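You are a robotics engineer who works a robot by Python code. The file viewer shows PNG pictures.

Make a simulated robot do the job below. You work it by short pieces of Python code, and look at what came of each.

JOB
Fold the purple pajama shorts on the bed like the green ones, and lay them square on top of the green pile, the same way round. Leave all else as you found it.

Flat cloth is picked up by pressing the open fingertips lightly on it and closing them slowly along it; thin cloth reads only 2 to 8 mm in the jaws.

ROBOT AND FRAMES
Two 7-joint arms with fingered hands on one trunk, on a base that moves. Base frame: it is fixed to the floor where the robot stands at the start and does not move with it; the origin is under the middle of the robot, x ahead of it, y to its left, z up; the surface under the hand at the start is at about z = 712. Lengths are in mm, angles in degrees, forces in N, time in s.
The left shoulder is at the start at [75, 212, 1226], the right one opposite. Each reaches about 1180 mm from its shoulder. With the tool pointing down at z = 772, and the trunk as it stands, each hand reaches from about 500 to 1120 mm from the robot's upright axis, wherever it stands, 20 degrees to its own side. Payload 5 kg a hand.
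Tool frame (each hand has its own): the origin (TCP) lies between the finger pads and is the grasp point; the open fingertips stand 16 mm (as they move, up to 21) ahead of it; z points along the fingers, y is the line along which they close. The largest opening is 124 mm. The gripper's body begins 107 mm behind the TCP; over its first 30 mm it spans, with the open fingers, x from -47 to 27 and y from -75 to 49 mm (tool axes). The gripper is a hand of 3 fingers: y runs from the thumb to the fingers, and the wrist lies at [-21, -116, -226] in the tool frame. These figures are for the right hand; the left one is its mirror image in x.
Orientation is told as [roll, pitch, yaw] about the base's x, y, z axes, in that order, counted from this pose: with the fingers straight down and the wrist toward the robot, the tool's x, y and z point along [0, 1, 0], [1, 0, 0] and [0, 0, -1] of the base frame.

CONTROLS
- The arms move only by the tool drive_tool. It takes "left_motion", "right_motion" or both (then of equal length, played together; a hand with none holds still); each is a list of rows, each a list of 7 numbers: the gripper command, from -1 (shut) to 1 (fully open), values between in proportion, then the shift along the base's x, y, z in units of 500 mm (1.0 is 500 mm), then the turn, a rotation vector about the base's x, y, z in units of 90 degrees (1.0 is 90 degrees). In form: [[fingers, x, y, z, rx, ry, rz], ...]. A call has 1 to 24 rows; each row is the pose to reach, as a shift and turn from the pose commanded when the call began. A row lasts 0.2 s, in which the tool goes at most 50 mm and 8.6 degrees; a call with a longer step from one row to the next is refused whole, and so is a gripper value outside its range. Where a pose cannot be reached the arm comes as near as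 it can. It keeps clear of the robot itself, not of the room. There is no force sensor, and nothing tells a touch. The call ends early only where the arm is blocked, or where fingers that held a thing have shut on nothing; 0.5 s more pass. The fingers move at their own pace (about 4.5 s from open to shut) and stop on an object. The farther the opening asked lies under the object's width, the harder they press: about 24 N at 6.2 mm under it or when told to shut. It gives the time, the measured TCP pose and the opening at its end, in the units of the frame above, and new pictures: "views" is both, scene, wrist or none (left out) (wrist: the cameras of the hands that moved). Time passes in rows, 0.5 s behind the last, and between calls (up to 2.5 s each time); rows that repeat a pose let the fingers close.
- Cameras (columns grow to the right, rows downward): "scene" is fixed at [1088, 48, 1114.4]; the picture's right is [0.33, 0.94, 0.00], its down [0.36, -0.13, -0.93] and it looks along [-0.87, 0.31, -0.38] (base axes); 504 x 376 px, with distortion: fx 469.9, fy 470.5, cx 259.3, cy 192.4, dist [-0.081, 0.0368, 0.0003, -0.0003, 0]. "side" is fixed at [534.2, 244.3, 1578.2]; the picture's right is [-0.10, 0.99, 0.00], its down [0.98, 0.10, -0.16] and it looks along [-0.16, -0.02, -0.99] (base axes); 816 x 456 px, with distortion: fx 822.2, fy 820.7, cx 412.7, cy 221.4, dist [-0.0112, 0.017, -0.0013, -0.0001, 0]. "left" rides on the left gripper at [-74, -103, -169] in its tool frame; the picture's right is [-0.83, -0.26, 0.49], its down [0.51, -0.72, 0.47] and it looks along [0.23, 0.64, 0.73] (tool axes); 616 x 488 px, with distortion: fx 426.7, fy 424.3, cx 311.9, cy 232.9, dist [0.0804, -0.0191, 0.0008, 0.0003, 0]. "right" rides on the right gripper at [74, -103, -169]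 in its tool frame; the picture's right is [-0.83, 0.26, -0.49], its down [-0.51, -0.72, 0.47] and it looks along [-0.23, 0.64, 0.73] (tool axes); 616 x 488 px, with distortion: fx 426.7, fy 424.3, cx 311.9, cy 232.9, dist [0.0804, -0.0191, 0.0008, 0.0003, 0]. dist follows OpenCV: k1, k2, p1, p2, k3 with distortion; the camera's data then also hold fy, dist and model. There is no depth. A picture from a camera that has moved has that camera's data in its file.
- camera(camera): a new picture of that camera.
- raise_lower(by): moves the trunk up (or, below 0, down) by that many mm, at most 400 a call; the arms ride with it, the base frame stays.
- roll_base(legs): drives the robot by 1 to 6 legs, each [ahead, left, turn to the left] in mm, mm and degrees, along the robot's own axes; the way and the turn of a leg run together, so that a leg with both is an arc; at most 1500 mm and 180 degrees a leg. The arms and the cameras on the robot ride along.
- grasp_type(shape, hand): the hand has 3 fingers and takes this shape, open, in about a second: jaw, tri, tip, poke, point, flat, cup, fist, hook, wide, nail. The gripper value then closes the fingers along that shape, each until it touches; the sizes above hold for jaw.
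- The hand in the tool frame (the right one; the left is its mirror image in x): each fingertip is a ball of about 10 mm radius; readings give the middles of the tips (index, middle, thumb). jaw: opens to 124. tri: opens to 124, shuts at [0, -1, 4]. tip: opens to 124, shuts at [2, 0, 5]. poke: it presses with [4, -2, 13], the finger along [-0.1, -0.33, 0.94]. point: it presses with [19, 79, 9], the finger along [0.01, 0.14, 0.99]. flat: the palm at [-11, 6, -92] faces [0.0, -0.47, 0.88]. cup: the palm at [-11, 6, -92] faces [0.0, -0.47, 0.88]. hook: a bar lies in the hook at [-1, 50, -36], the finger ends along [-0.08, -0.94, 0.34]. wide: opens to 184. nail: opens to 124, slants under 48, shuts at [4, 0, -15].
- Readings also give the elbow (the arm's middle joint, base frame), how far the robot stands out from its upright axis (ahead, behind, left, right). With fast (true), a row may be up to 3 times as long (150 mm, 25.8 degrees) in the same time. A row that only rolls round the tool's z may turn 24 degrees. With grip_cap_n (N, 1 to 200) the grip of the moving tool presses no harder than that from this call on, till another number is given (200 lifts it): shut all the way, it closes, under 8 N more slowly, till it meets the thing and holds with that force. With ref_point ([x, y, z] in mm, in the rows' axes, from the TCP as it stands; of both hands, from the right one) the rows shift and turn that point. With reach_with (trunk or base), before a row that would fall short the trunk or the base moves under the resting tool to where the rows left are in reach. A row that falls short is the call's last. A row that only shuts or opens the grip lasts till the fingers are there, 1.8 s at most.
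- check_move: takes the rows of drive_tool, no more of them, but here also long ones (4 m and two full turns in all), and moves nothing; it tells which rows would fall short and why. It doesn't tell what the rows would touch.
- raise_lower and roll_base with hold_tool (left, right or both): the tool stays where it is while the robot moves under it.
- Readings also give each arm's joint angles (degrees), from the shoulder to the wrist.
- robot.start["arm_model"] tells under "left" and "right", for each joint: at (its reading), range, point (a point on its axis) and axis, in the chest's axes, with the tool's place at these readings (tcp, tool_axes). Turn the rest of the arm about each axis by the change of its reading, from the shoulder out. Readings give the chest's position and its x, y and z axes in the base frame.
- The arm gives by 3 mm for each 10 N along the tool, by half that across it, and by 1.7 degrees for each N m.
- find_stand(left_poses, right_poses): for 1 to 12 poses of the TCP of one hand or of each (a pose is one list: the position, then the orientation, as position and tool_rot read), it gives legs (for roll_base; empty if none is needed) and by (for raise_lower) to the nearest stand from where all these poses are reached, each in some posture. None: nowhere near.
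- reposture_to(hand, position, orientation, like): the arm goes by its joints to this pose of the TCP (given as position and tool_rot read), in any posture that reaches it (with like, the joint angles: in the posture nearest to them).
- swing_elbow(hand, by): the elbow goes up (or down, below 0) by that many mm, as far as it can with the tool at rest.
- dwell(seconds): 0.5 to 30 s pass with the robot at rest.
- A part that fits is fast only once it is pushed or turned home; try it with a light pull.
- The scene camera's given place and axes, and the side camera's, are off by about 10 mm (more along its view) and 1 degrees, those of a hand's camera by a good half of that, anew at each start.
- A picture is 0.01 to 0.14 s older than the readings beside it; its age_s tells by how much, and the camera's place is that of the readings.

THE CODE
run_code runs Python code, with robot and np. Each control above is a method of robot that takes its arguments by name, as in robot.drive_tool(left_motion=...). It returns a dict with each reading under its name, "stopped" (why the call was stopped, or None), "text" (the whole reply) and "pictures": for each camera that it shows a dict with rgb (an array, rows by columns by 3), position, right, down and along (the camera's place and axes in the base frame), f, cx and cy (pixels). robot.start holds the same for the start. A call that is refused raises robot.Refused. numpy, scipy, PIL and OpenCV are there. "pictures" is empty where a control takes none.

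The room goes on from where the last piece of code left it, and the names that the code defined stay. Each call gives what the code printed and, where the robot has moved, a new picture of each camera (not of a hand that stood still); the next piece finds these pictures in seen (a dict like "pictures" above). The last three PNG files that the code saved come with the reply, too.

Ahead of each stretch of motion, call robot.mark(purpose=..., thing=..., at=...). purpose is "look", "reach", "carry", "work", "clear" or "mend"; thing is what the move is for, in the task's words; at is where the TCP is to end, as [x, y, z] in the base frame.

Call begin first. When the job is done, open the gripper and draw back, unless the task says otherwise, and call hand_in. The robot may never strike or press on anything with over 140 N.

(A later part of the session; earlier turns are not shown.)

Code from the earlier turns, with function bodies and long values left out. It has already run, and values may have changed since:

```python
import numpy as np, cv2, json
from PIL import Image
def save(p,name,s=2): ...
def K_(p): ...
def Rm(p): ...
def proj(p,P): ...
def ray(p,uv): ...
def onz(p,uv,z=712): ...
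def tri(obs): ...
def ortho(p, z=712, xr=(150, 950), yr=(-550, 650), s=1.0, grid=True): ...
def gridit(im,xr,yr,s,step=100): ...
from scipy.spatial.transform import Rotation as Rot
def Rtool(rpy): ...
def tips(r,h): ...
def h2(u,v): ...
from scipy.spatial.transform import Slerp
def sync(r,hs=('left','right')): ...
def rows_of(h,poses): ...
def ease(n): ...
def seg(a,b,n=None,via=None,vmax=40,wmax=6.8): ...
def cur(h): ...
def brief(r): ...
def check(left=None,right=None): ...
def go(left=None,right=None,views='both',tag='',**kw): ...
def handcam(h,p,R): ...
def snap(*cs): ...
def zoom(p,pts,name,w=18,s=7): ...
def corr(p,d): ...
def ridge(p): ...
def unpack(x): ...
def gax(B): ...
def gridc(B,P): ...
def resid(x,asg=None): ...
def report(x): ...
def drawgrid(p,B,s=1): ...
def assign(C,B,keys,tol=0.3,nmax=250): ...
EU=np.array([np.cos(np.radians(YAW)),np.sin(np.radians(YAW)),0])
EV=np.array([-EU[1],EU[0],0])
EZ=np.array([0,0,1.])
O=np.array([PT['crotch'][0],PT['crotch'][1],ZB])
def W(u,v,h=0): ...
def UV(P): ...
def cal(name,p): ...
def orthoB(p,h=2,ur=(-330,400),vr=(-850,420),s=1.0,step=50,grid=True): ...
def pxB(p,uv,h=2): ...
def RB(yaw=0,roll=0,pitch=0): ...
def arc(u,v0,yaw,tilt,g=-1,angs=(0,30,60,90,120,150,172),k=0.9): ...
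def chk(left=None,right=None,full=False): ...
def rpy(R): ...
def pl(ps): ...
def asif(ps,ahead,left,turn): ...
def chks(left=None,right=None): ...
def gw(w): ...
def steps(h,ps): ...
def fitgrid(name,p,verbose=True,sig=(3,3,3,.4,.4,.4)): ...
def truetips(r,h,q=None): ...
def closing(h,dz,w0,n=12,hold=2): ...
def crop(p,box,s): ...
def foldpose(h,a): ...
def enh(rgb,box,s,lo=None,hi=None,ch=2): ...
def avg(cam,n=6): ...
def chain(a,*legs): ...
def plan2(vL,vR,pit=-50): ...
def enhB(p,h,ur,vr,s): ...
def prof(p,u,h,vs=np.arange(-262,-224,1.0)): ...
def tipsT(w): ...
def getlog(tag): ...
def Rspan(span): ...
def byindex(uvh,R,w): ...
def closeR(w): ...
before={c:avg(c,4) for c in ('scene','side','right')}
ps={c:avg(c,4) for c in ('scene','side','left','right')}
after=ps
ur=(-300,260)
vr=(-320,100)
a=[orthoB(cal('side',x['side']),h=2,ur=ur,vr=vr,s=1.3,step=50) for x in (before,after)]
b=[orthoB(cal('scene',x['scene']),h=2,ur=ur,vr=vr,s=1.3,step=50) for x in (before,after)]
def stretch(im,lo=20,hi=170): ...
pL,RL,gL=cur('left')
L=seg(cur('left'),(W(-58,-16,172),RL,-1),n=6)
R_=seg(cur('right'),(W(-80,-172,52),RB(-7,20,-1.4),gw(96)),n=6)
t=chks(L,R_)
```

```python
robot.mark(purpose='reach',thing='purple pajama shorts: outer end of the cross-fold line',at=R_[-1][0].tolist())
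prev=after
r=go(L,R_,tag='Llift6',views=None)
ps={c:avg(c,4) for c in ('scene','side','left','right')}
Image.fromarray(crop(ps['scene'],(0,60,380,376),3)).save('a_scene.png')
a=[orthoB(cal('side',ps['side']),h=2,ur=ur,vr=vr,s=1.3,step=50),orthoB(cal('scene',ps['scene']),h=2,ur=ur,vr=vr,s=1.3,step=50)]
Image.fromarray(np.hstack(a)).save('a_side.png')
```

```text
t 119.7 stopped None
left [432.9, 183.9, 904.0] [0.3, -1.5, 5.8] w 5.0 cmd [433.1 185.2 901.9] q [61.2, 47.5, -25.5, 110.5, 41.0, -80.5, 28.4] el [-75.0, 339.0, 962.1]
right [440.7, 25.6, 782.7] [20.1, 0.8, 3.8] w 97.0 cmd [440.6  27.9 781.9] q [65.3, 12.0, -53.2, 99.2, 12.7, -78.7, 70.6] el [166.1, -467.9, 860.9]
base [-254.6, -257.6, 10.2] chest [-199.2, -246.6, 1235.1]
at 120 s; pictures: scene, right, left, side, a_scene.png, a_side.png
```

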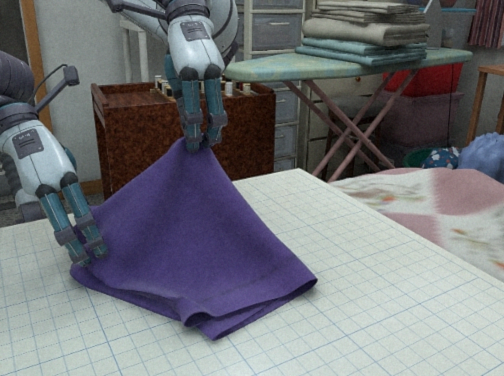

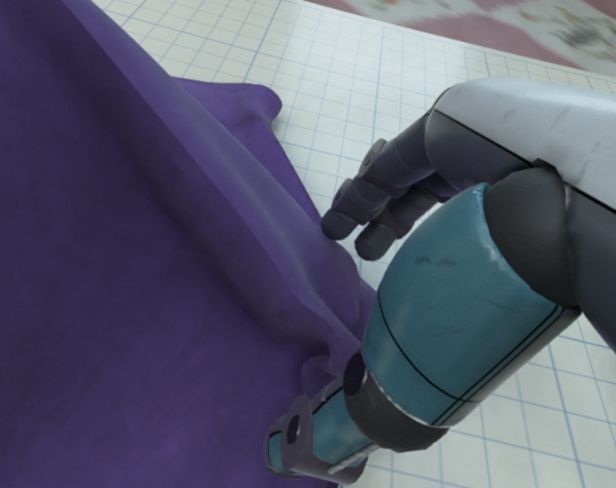

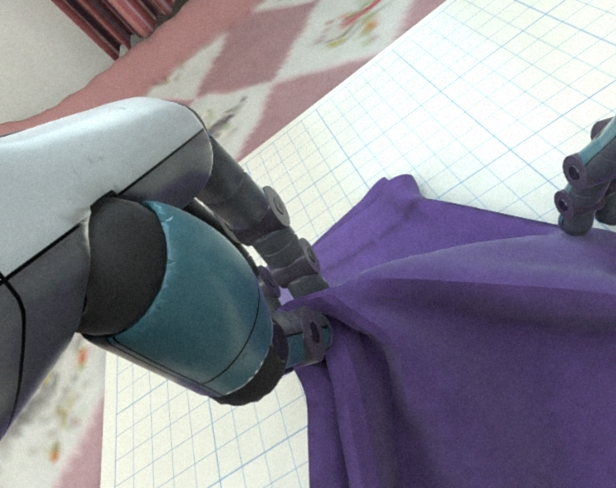

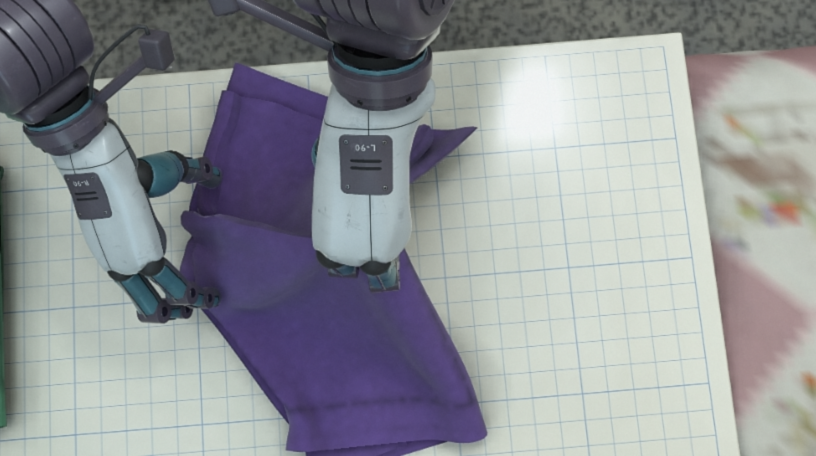

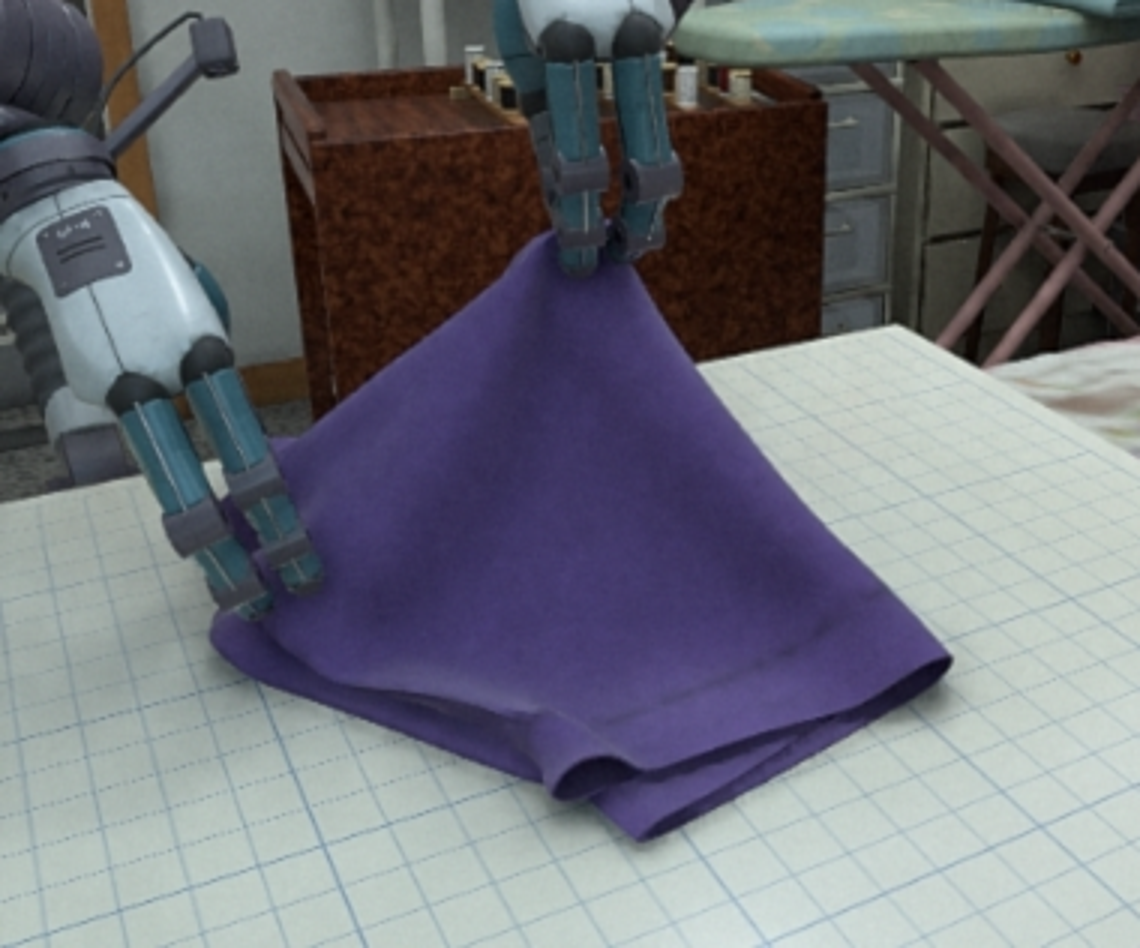

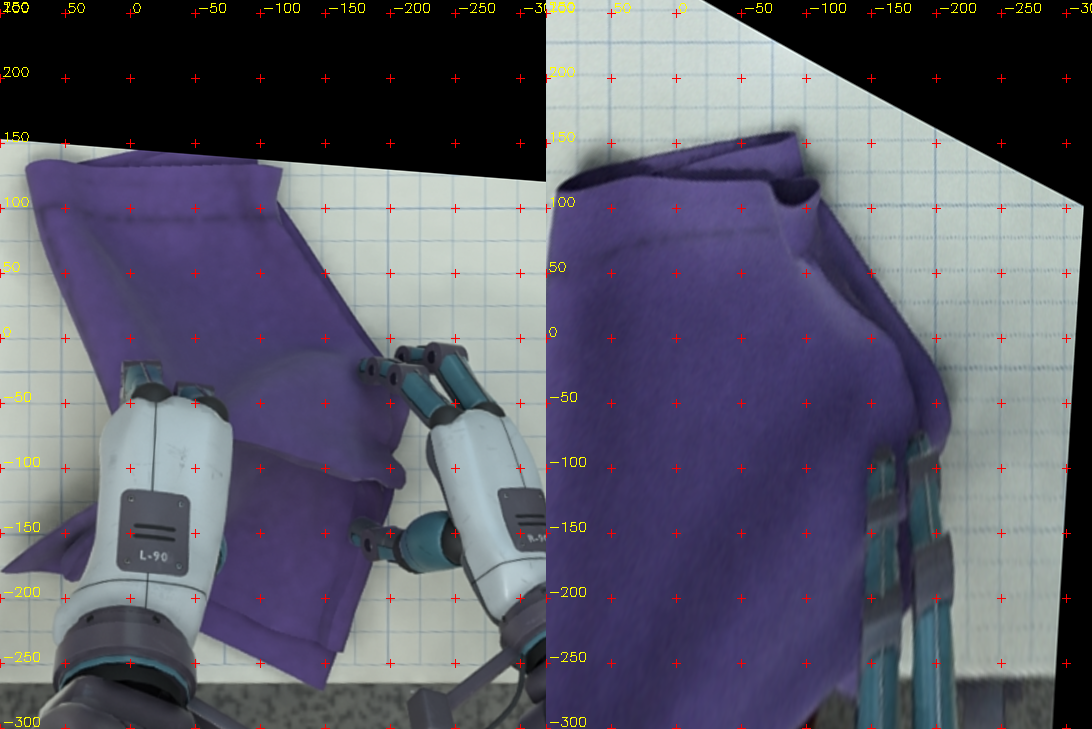

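```python
Rg=RB(-7,15,-1.4); pg=W(-76,-148,20.5)
R_=seg(cur('right'),(pg,Rg,gw(98)),n=4)
R_+=[(pg,Rg,gw(w)) for w in np.linspace(90,0,14)]+[(pg,Rg,-1)]*2
print(steps('right',R_),chks(None,R_))
robot.mark(purpose='reach',thing='purple pajama shorts: outer end of the cross-fold line',at=pg.tolist())
r=go(None,R_,tag='Rclose7',views=None)
ps={c:avg(c,4) for c in ('scene','side','left','right')}
Image.fromarray(crop(ps['scene'],(0,100,340,376),3)).save('a_scene.png')
Image.fromarray(np.hstack([ps['left']['rgb'],ps['right']['rgb']])).save('a_w.png')
```

```text
(np.float64(11.8), np.float64(1.5)) every row is in reach
t 126.3 stopped None
left [432.8, 183.9, 904.1] [0.3, -1.5, 5.8] w 5.0 cmd [433.1 185.2 901.9] q [61.2, 47.5, -25.5, 110.5, 41.0, -80.5, 28.4] el [-75.0, 339.0, 962.1]
right [440.2, 50.3, 752.1] [15.2, 0.5, 3.8] w 12.0 cmd [440.1  52.2 750.4] q [66.3, 8.2, -56.2, 93.5, 8.9, -79.7, 70.1] el [167.9, -435.2, 862.1]
base [-254.6, -257.6, 10.2] chest [-199.3, -246.6, 1235.1]
at 126 s; pictures: scene, right, side, a_scene.png, a_w.png
```

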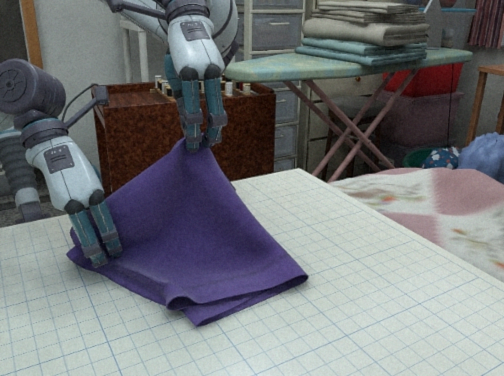

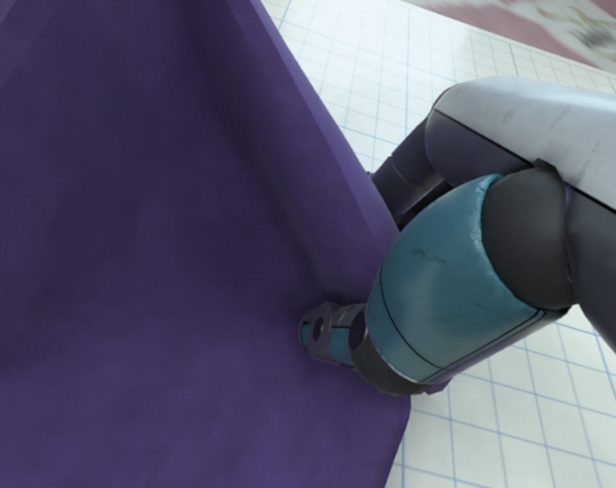

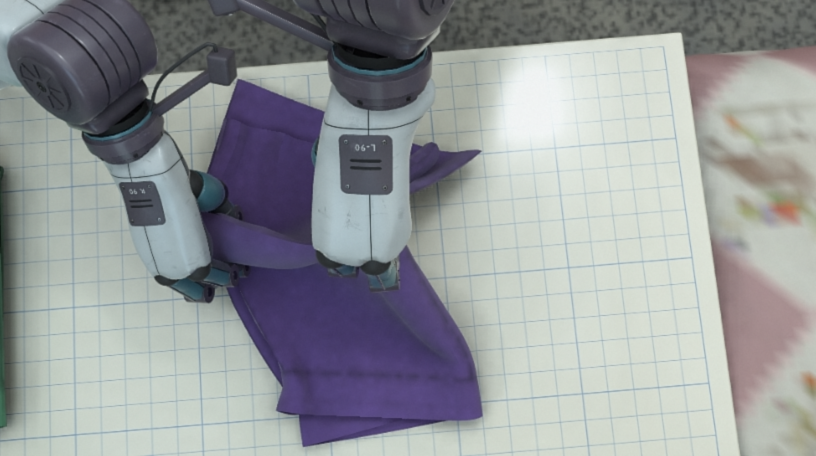

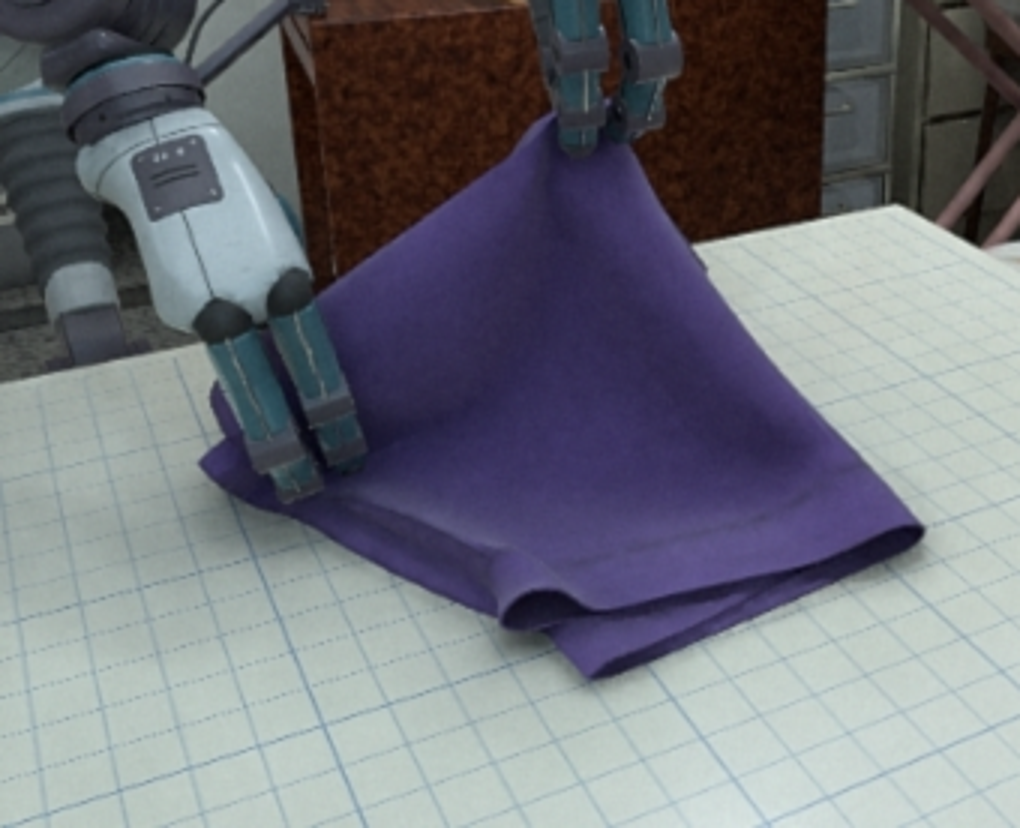

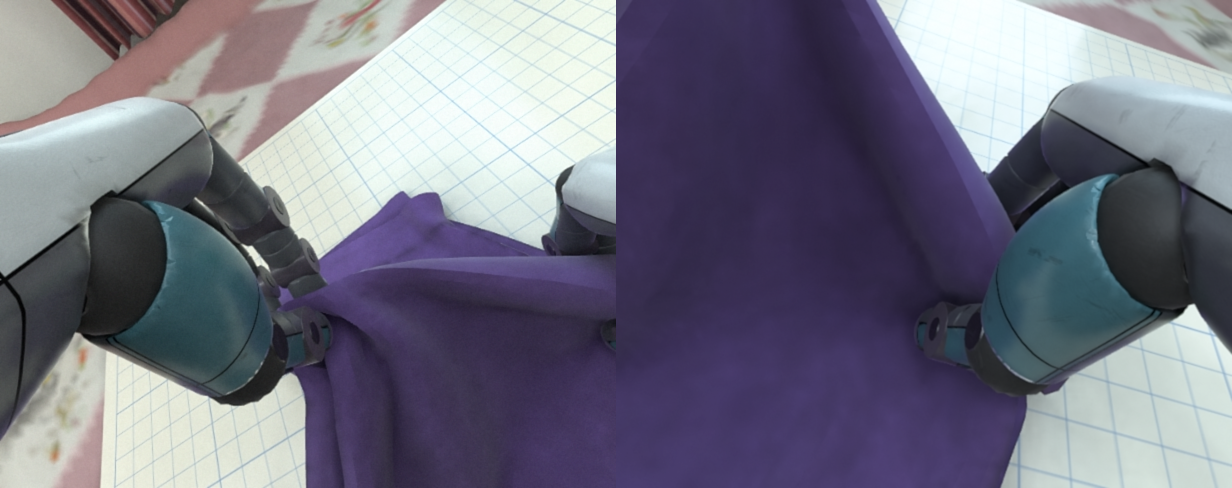

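```python
pL,RL,_=cur('left'); pR,RR,_=cur('right')
a=UV(pL)[0]; b=UV(pR)[0]; d=a-b; Ld=np.linalg.norm(d); print(a,b,Ld)
el0=np.arcsin(d[2]/Ld); az0=np.arctan2(d[0],d[1])
RL1=RB(0,-5,-1.4); RR1=RB(0,-8,-1.4)
slL=Slerp([0,1],Rot.from_matrix([RL,RL1])); slR=Slerp([0,1],Rot.from_matrix([RR,RR1]))
n=16; L=[];R_=[]
aend=np.array([-50,-10,305.])
for t in ease(n):
    t=min(t,1); s=min(1,t/0.75); s=s*(2-s)
    el=el0*(1-s); az=az0*(1-t); ln=Ld-2*t
    al=a+(aend-a)*np.array([t,t,t**1.6])
    br=al-ln*np.array([np.cos(el)*np.sin(az),np.cos(el)*np.cos(az),np.sin(el)])
    L.append((W(*al),slL(t).as_matrix(),-1)); R_.append((W(*br),slR(t).as_matrix(),-1))
print(np.hstack([UV(np.array([x[0] for x in L])),UV(np.array([x[0] for x in R_]))]).round(0))
print(steps('left',L),steps('right',R_)); t=chks(L,R_); print(t)
```

```text
[-58. -16. 172.] [ -76.  -148.    20.5] 201.74302961936505
[[ -58.  -16.  173.  -77. -160.   33.]
 [ -57.  -15.  175.  -77. -172.   49.]
 [ -57.  -15.  178.  -77. -184.   70.]
 [ -56.  -15.  182.  -76. -195.   95.]
 [ -56.  -14.  189.  -74. -203.  121.]
 [ -55.  -14.  196.  -72. -208.  147.]
 [ -55.  -13.  205.  -70. -211.  173.]
 [ -54.  -13.  216.  -68. -212.  197.]
 [ -53.  -13.  227.  -65. -213.  218.]
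 [ -53.  -12.  239.  -62. -212.  237.]
 [ -52.  -12.  252.  -60. -212.  252.]
 [ -52.  -11.  264.  -57. -211.  264.]
 [ -51.  -11.  277.  -55. -211.  277.]
 [ -51.  -11.  288.  -53. -210.  288.]
 [ -50.  -10.  297.  -51. -210.  297.]
 [ -50.  -10.  305.  -50. -210.  305.]]
(np.float64(12.5), np.float64(0.6)) (np.float64(27.3), np.float64(1.9))
every row is in reach
at 126 s; pictures: scene, side
```

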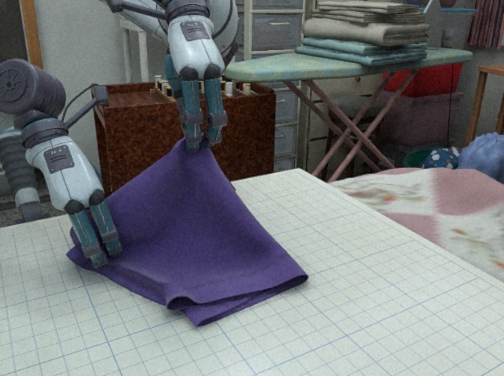

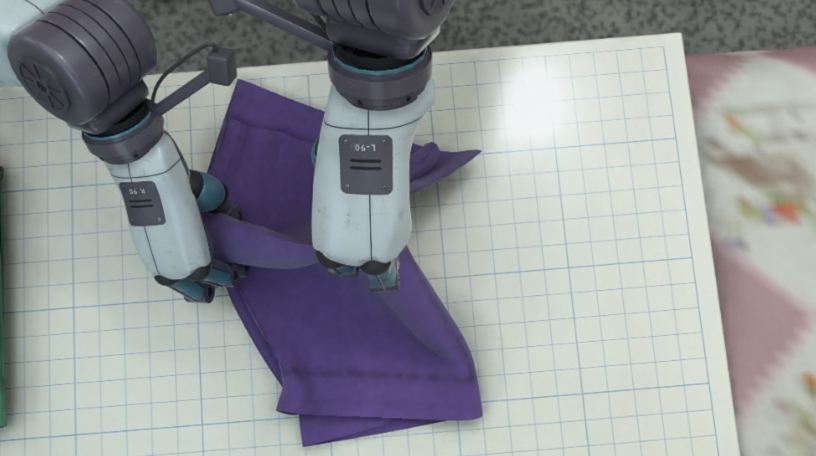

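```python
robot.mark(purpose='carry',thing='purple pajama shorts',at=R_[-1][0].tolist())
Lrest,Rrest=L[6:],R_[6:]
r=go(L[:6],R_[:6],tag='lift7a',views=None)
ps={c:avg(c,4) for c in ('scene','side','left','right')}
Image.fromarray(crop(ps['scene'],(0,60,380,376),3)).save('a_scene.png')
```

```text
t 127.9 stopped None
left [434.9, 186.3, 928.2] [-1.5, -1.2, 7.4] w 5.0 cmd [435.4 187.8 926.2] q [62.9, 47.3, -24.3, 110.4, 42.8, -82.7, 29.7] el [-67.0, 340.1, 968.9]
right [454.0, -7.4, 877.8] [7.1, -0.7, 6.0] w 11.8 cmd [454.7  -6.2 877.1] q [74.9, 11.6, -53.7, 102.6, 15.6, -95.5, 63.1] el [222.0, -454.8, 916.1]
base [-254.6, -257.6, 10.2] chest [-199.5, -246.5, 1235.4]
at 129 s; pictures: scene, right, left, side, a_scene.png
```

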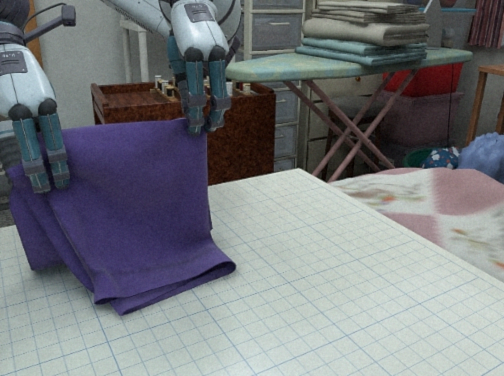

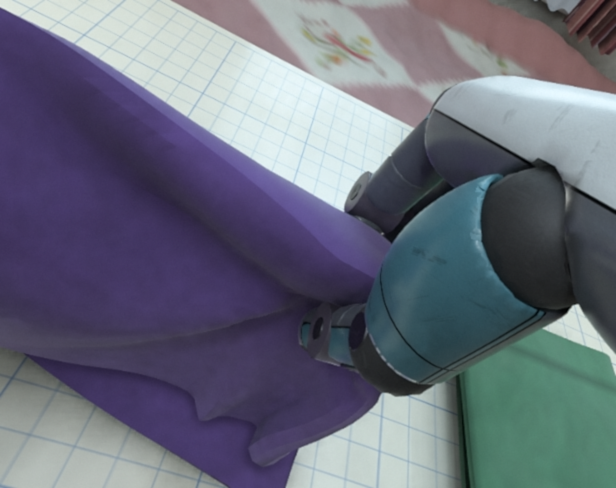

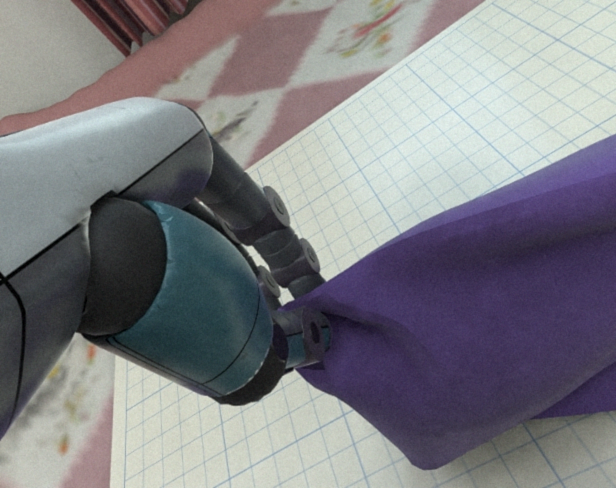

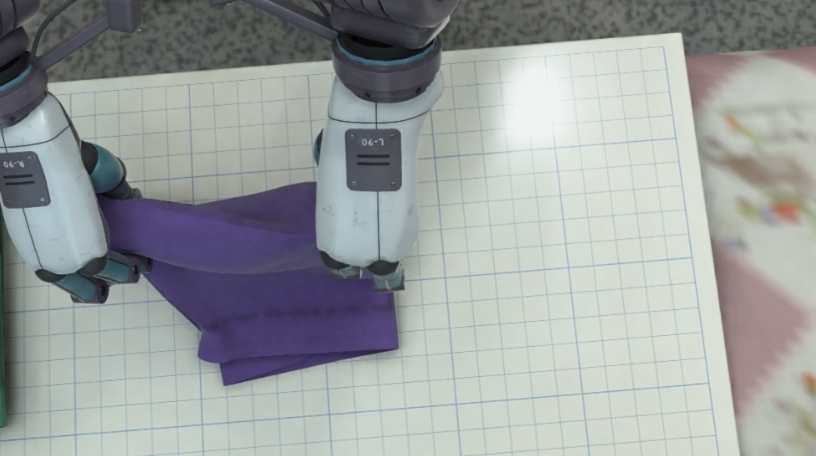

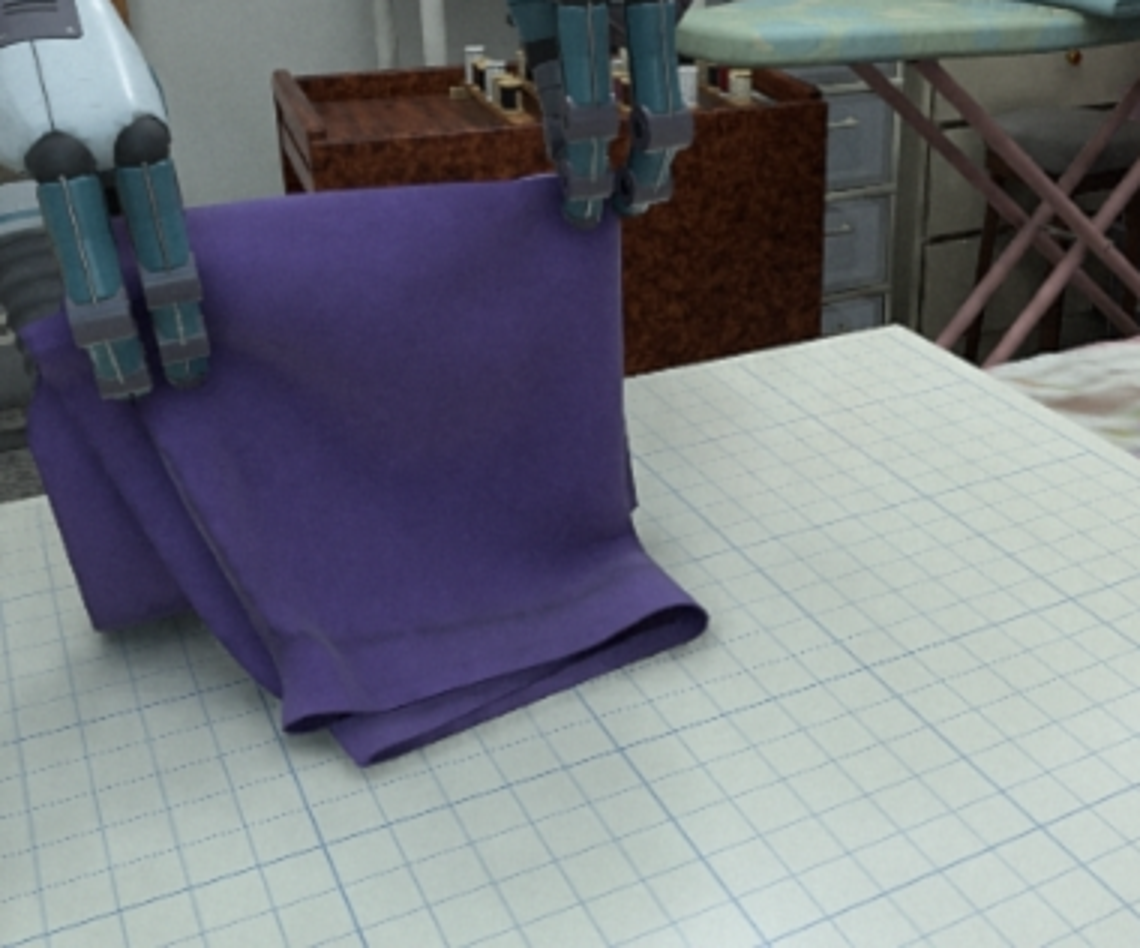

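```python
a1=np.array([-30,-25,305.]); b1=a1-np.array([0,197,33.])
L=seg(cur('left'),(W(*a1),RB(0,-3,-1.4),-1),n=9); R_=seg(cur('right'),(W(*b1),RB(0,-4,-1.4),-1),n=9)
print([round(np.linalg.norm(x[0]-y[0]),1) for x,y in zip(L,R_)])
print(steps('left',L),steps('right',R_)); t=chks(L,R_); print(t)
if 'every row' in t:
    robot.mark(purpose='carry',thing='purple pajama shorts',at=R_[-1][0].tolist())
    r=go(L,R_,tag='lift7b',views=None)
    ps={c:avg(c,4) for c in ('scene','side','left','right')}
    Image.fromarray(crop(ps['scene'],(0,0,340,330),3)).save('a_scene.png')
```

```text
[np.float64(200.9), np.float64(200.6), np.float64(200.4), np.float64(200.1), np.float64(200.0), np.float64(199.8), np.float64(199.8), np.float64(199.7), np.float64(199.7)]
(np.float64(15.5), np.float64(0.5)) (np.float64(18.4), np.float64(1.7))
every row is in reach
t 131.1 stopped None
left [462.2, 179.6, 1037.2] [-2.9, -1.4, 10.9] w 5.0 cmd [ 462.3  181.6 1034.9] q [74.9, 43.8, -24.5, 107.7, 45.0, -93.2, 32.2] el [-0.1, 330.0, 1008.2]
right [498.4, -14.2, 1003.6] [-4.1, -1.3, 10.9] w 11.5 cmd [ 499.1  -11.9 1001.9] q [94.5, 12.1, -60.4, 96.5, 29.1, -102.3, 58.6] el [302.0, -442.0, 1053.0]
base [-254.5, -257.7, 10.2] chest [-199.7, -247.1, 1236.7]
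at 134 s; pictures: scene, right, left, side, a_scene.png
```

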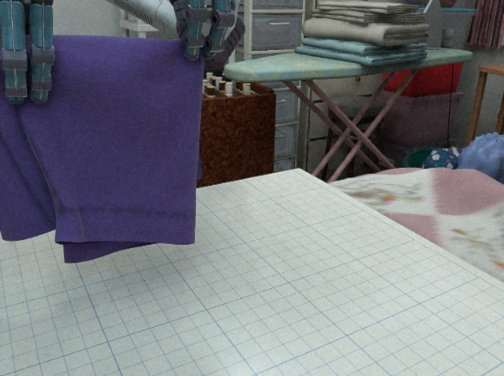

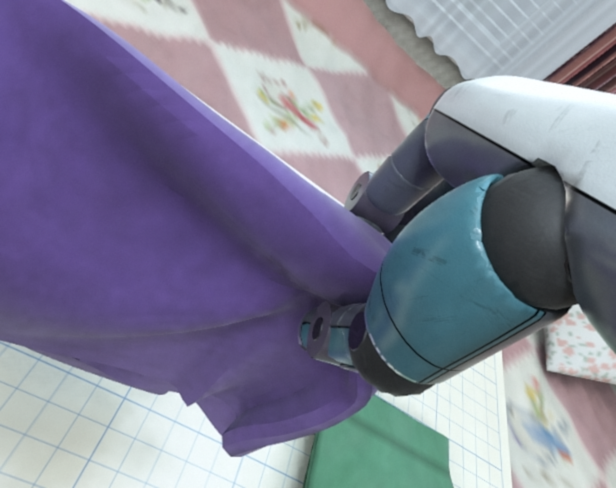

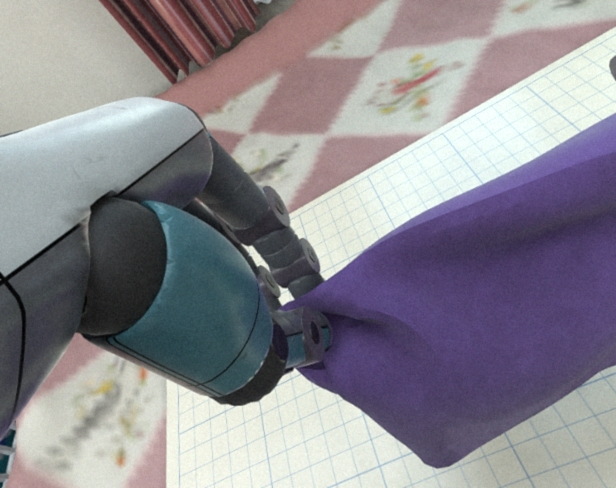

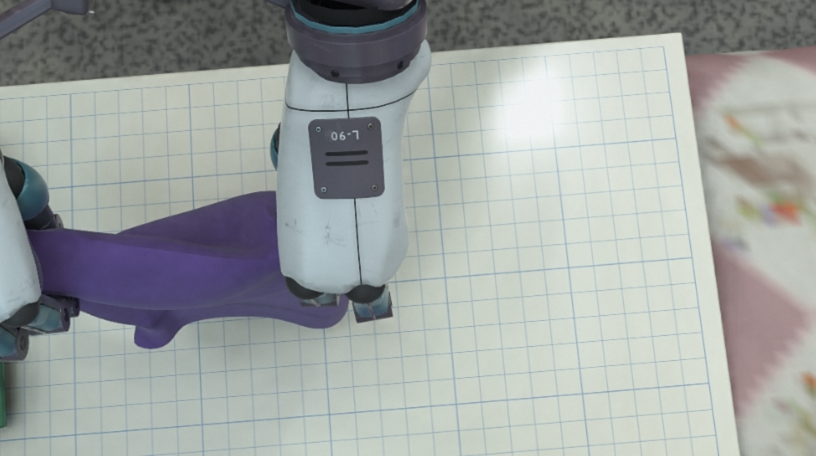

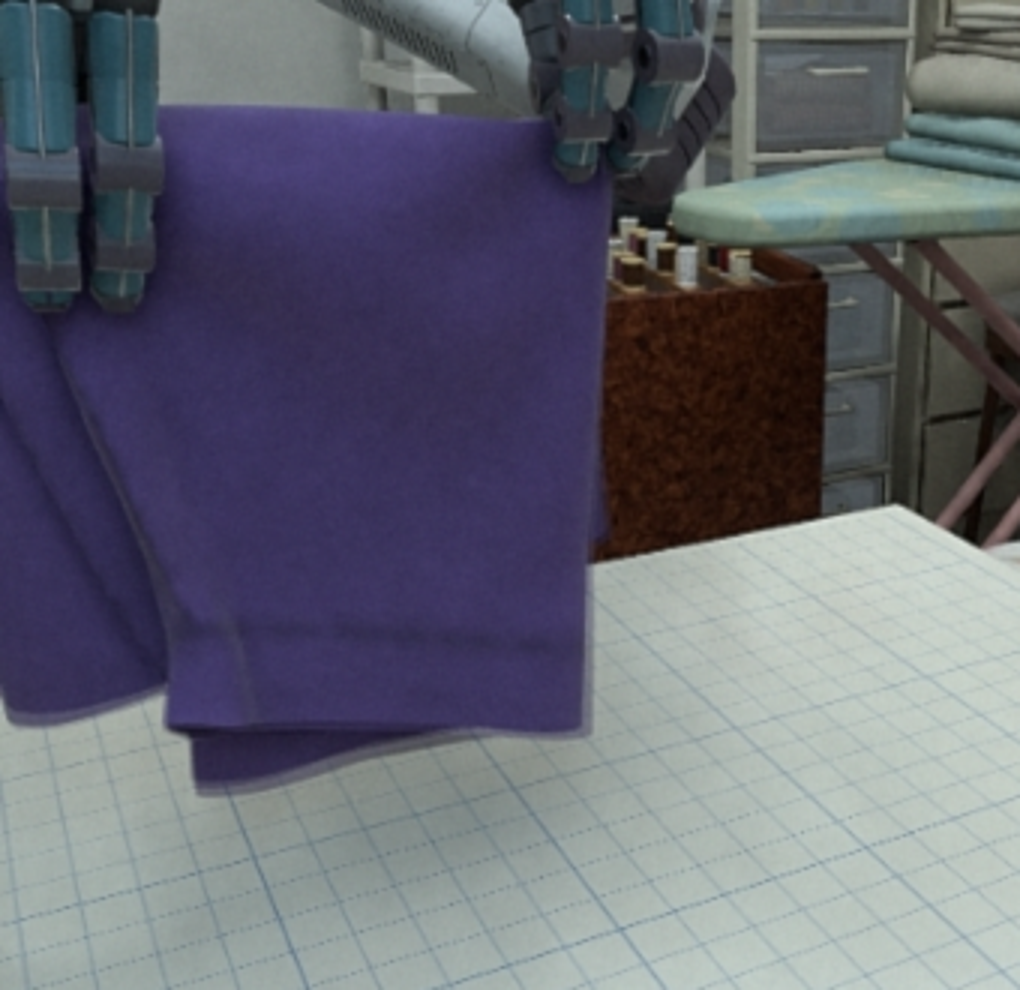

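```python
ps={c:avg(c,3) for c in ('scene','side','left','right')}
def orthoV(p,u,vr=(-340,60),hr=(-20,360),s=2.4,step=25):
    hs=np.arange(hr[1],hr[0],-1/s); vs=np.arange(vr[1],vr[0],-1/s)
    H,Vv=np.meshgrid(hs,vs,indexing='ij')
    P=O+u*EU+Vv.reshape(-1,1)*EV+H.reshape(-1,1)*EZ
    uv=proj(p,P).reshape(*H.shape,2).astype(np.float32)
    im=cv2.remap(p['rgb'],uv[...,0],uv[...,1],cv2.INTER_CUBIC)
    return gridit(stretch(im,10,150),hr,vr,s,step)
Image.fromarray(orthoV(cal('scene',ps['scene']),-18)).save('a_scene.png')
Image.fromarray(np.hstack([stretch(ps['left']['rgb'],10,190),stretch(ps['right']['rgb'],10,190)])).save('a_w.png')
def onu(p,uv,u):
    c=UV(p['position'])[0]; q=UV(onz(p,uv,p['position'][2]-100))[0]; d=q-c
    return (c+d*(u-c[0])/d[0]).round(1)
print(UV(cal('scene',ps['scene'])['position']),UV(cal('side',ps['side'])['position']))
```

```text
[[ 549.15330374 -266.64855947  379.3919443 ]] [[ 48.56154744  22.65131234 830.86249278]]
at 134 s; pictures: a_scene.png, a_w.png
```

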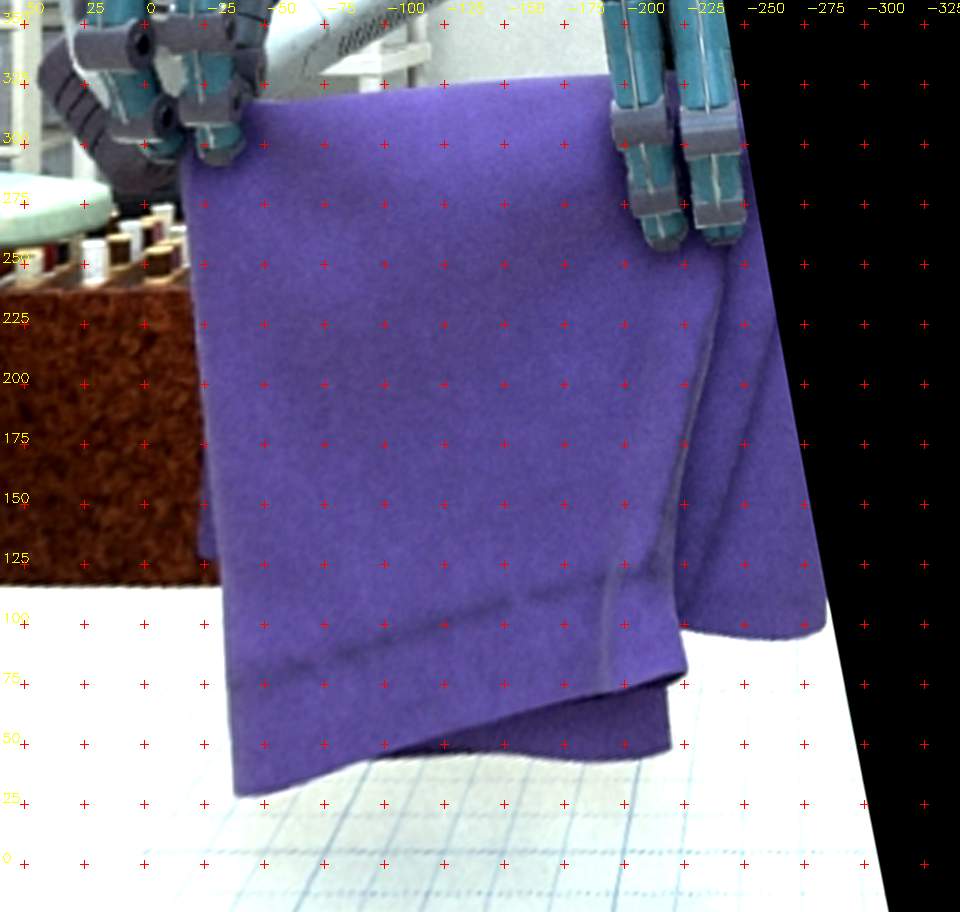

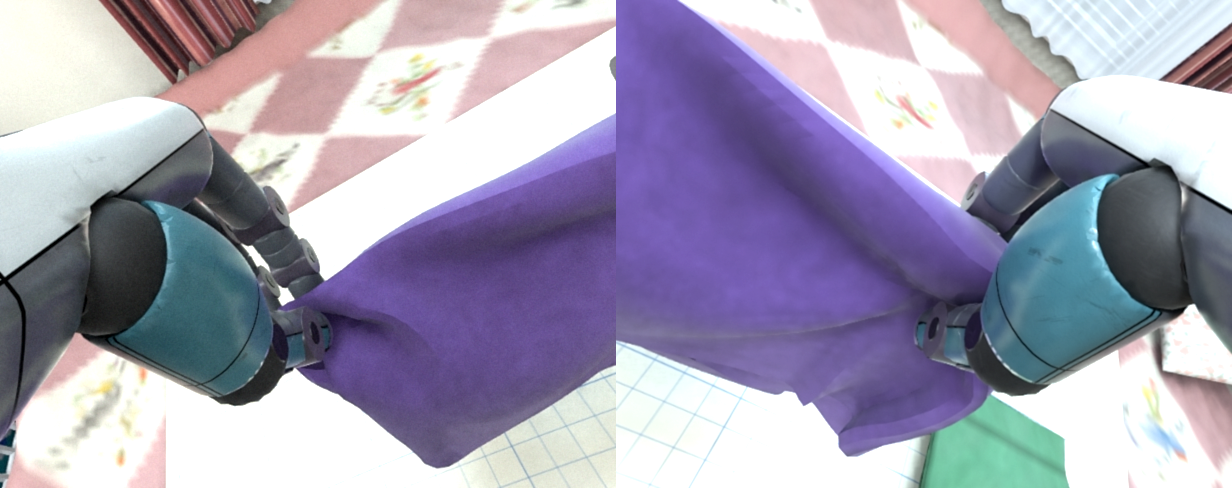

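```python
S=cal('scene',ps['scene']); T_=cal('side',ps['side']); Lw=cal('left',ps['left']); Rw_=cal('right',ps['right'])
Image.fromarray(stretch(crop(ps['side'],(0,160,420,380),3),10,170)).save('a_side.png')
Image.fromarray(stretch(crop(ps['scene'],(0,130,240,280),5),10,140)).save('a_scene.png')
Image.fromarray(stretch(crop(ps['right'],(0,290,400,488),3),10,190)).save('a_w.png')
```

```text
at 134 s; pictures: a_side.png, a_scene.png, a_w.png
```

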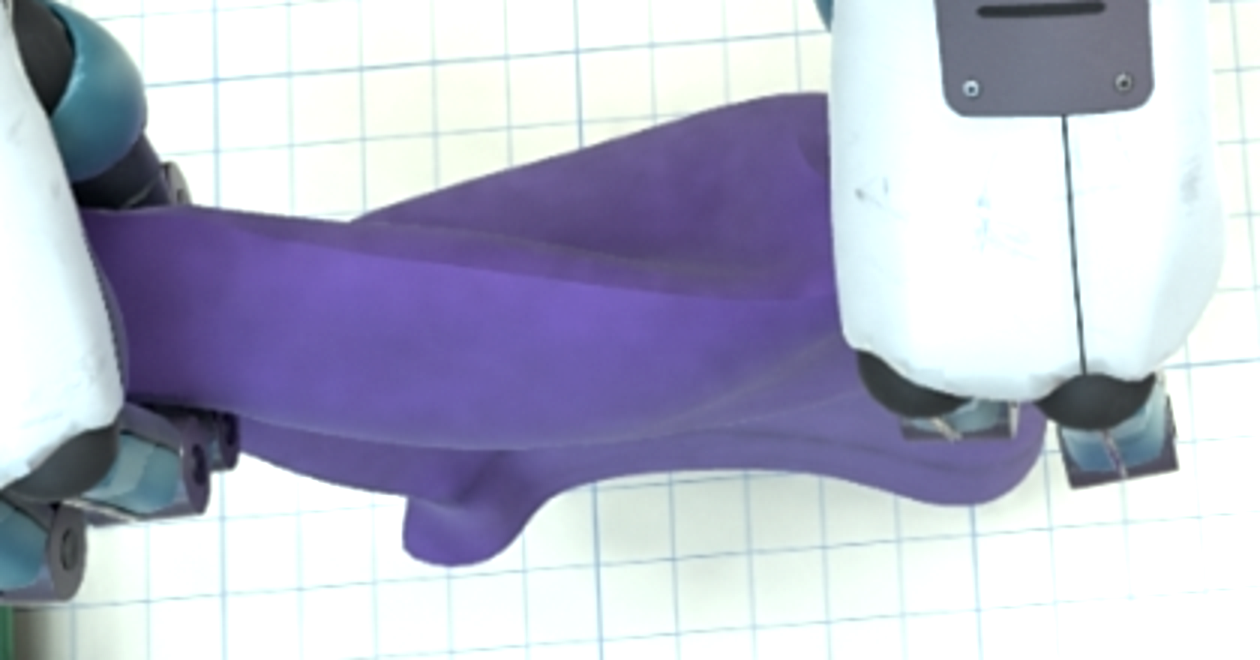

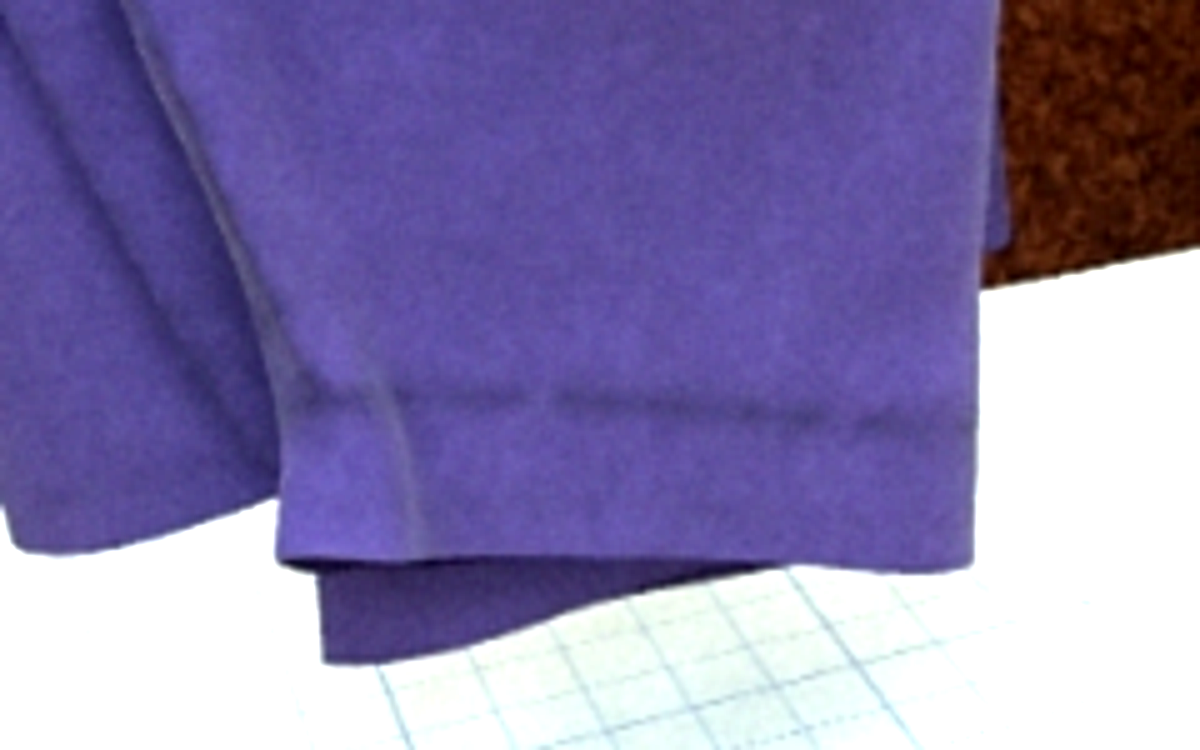

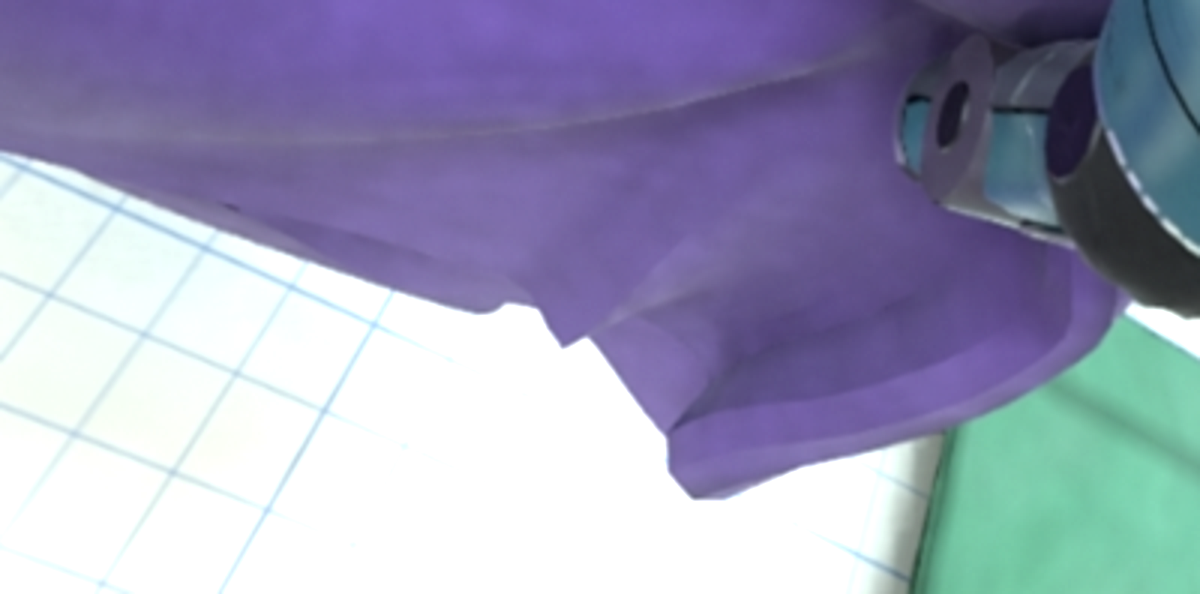

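```python
def T(name,obs):
    P,res=tri([(p,np.array(uv,float)) for p,uv in obs]); print(name,UV(P).round(0),[x.tolist() for x in res])
T('waist left',[(S,(972/5,130+565/5)),(T_,(1040/3,160+450/3))])
T('waist right upper',[(S,(278/5,130+557/5)),(T_,(405/3,160+540/3))])
T('leg left',[(S,(1008/5,130+243/5)),(Lw,(432,465))])
T('leg left b',[(S,(1008/5,130+243/5)),(T_,(820/3,160+95/3))])
T('leg right lower',[(S,(18/5,130+548/5)),(Rw_,(695/3,290+495/3))])
T('leg right lower b',[(S,(18/5,130+548/5)),(Rw_,(565/3,290+345/3))])
T('waist right lower',[(S,(325/5,130+660/5)),(Rw_,(490/3,290+312/3))])
print(onu(S,(325/5,130+660/5),-25))
```

```text
waist left [[  1. -45.  39.]] [[0.1, 0.0], [-0.1, -0.0]]
waist right upper [[  16. -228.   99.]] [[-0.3, -0.0], [0.4, 0.1]]
leg left [[-62. -13. 107.]] [[-5.6, 1.7], [-12.0, -0.2]]
leg left b [[-76. -50. 125.]] [[-33.0, -7.9], [52.5, 25.3]]
leg right lower [[ -54. -282.   80.]] [[1.8, 0.2], [2.4, 1.3]]
leg right lower b [[ -37. -258.   82.]] [[22.8, 0.4], [29.7, 15.3]]
waist right lower [[ -25. -218.   44.]] [[0.2, -0.0], [0.2, 0.2]]
[ -25.  -218.    43.9]
at 134 s; pictures: none, as the robot has not moved
```

```python
from scipy.interpolate import PchipInterpolator as PI
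VL=-391.
key=np.array([ # uL, H, pitch
 [172,308,-1.4],[160,272,-5],[135,243,-9],[100,222,-13],[45,203,-18],[-10,182,-24],[-62,150,-31],[-112,108,-42],[-152,70,-54],[-176,50,-62]])
def pair(u,H,pit,g=-1,flat=0):
    th_=np.radians(-pit)*(1-flat)+flat*np.pi/2
    a=np.array([u,VL,H]); b=a+np.array([34*np.sin(th_),-197,-34*np.cos(th_)])
    return (W(*a),RB(0,-2,pit),g),(W(*b),RB(0,-3,pit),g)
sarc=np.r_[0,np.cumsum(np.linalg.norm(np.diff(key[:,:2],axis=0),axis=1))]; f=PI(sarc,key)
lay=[]
for t in ease(24):
    t=min(t,1); k=f(t*sarc[-1]); lay.append(pair(*k,flat=np.clip((t-0.75)/0.25,0,1)))
Ll=[x[0] for x in lay]; Rl=[x[1] for x in lay]
h0=pair(*key[0])
Lc=seg(cur('left'),h0[0],n=18); Rc=seg(cur('right'),h0[1],n=18)
print(steps('left',Lc),chks(Lc,Rc))
print(chks([h0[0]]+Ll[1:],[h0[1]]+Rl[1:]))
print(np.hstack([UV(np.array([x[0] for x in Ll])),UV(np.array([x[0] for x in Rl]))]).round(0))
```

```text
(np.float64(29.0), np.float64(0.1)) every row is in reach
every row is in reach
[[ 170. -391.  297.  171. -588.  263.]
 [ 166. -391.  285.  168. -588.  251.]
 [ 160. -391.  272.  163. -588.  238.]
 [ 151. -391.  259.  155. -588.  225.]
 [ 138. -391.  246.  143. -588.  212.]
 [ 123. -391.  235.  130. -588.  201.]
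 [ 105. -391.  225.  113. -588.  191.]
 [  86. -391.  216.   94. -588.  183.]
 [  65. -391.  210.   74. -588.  177.]
 [  43. -391.  202.   54. -588.  170.]
 [  21. -391.  195.   33. -588.  163.]
 [  -0. -391.  186.   13. -588.  155.]
 [ -21. -391.  176.   -7. -588.  146.]
 [ -41. -391.  164.  -25. -588.  134.]
 [ -60. -391.  152.  -42. -588.  122.]
 [ -77. -391.  138.  -58. -588.  110.]
 [ -94. -391.  124.  -73. -588.   98.]
 [-109. -391.  111.  -83. -588.   89.]
 [-123. -391.   98.  -93. -588.   81.]
 [-136. -391.   85. -104. -588.   74.]
 [-147. -391.   74. -114. -588.   67.]
 [-158. -391.   65. -124. -588.   60.]
 [-168. -391.   57. -134. -588.   55.]
 [-176. -391.   50. -142. -588.   50.]]
at 134 s; pictures: scene, side
```

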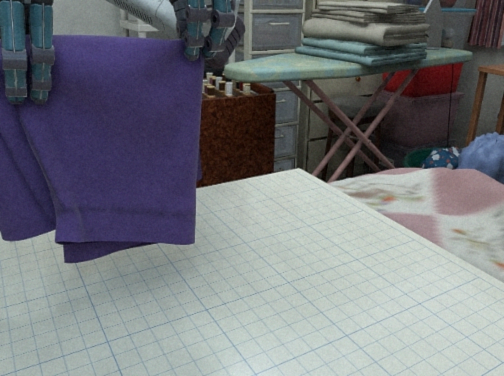

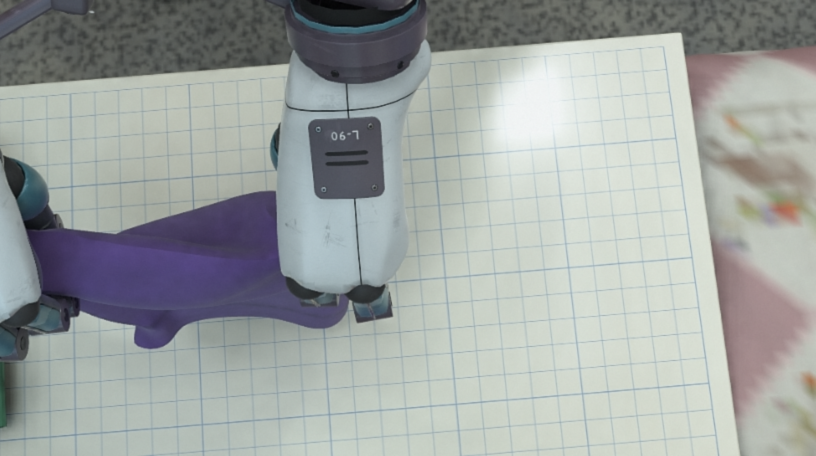

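```python
robot.mark(purpose='carry',thing='purple pajama shorts to the green pile',at=Rl[-1][0].tolist())
r=go(Lc,Rc,tag='carry8',views=None)
ps={c:avg(c,3) for c in ('left','right')}
```

```text
t 138.1 stopped None
left [729.0, -142.0, 1039.8] [-1.9, -1.3, 11.0] w 5.0 cmd [ 729.1 -140.2 1037.9] q [99.8, 2.7, -44.6, 60.4, 25.3, -83.7, 37.7] el [235.9, 44.9, 1097.0]
right [766.4, -335.0, 1004.7] [-2.9, -1.6, 10.9] w 11.5 cmd [ 766.7 -333.6 1003.9] q [97.6, 31.0, -49.5, 69.5, 42.8, -75.5, 24.6] el [293.8, -599.0, 1097.1]
base [-254.6, -257.6, 10.2] chest [-199.3, -246.3, 1234.7]
at 139 s; pictures: scene, right, left, side
```

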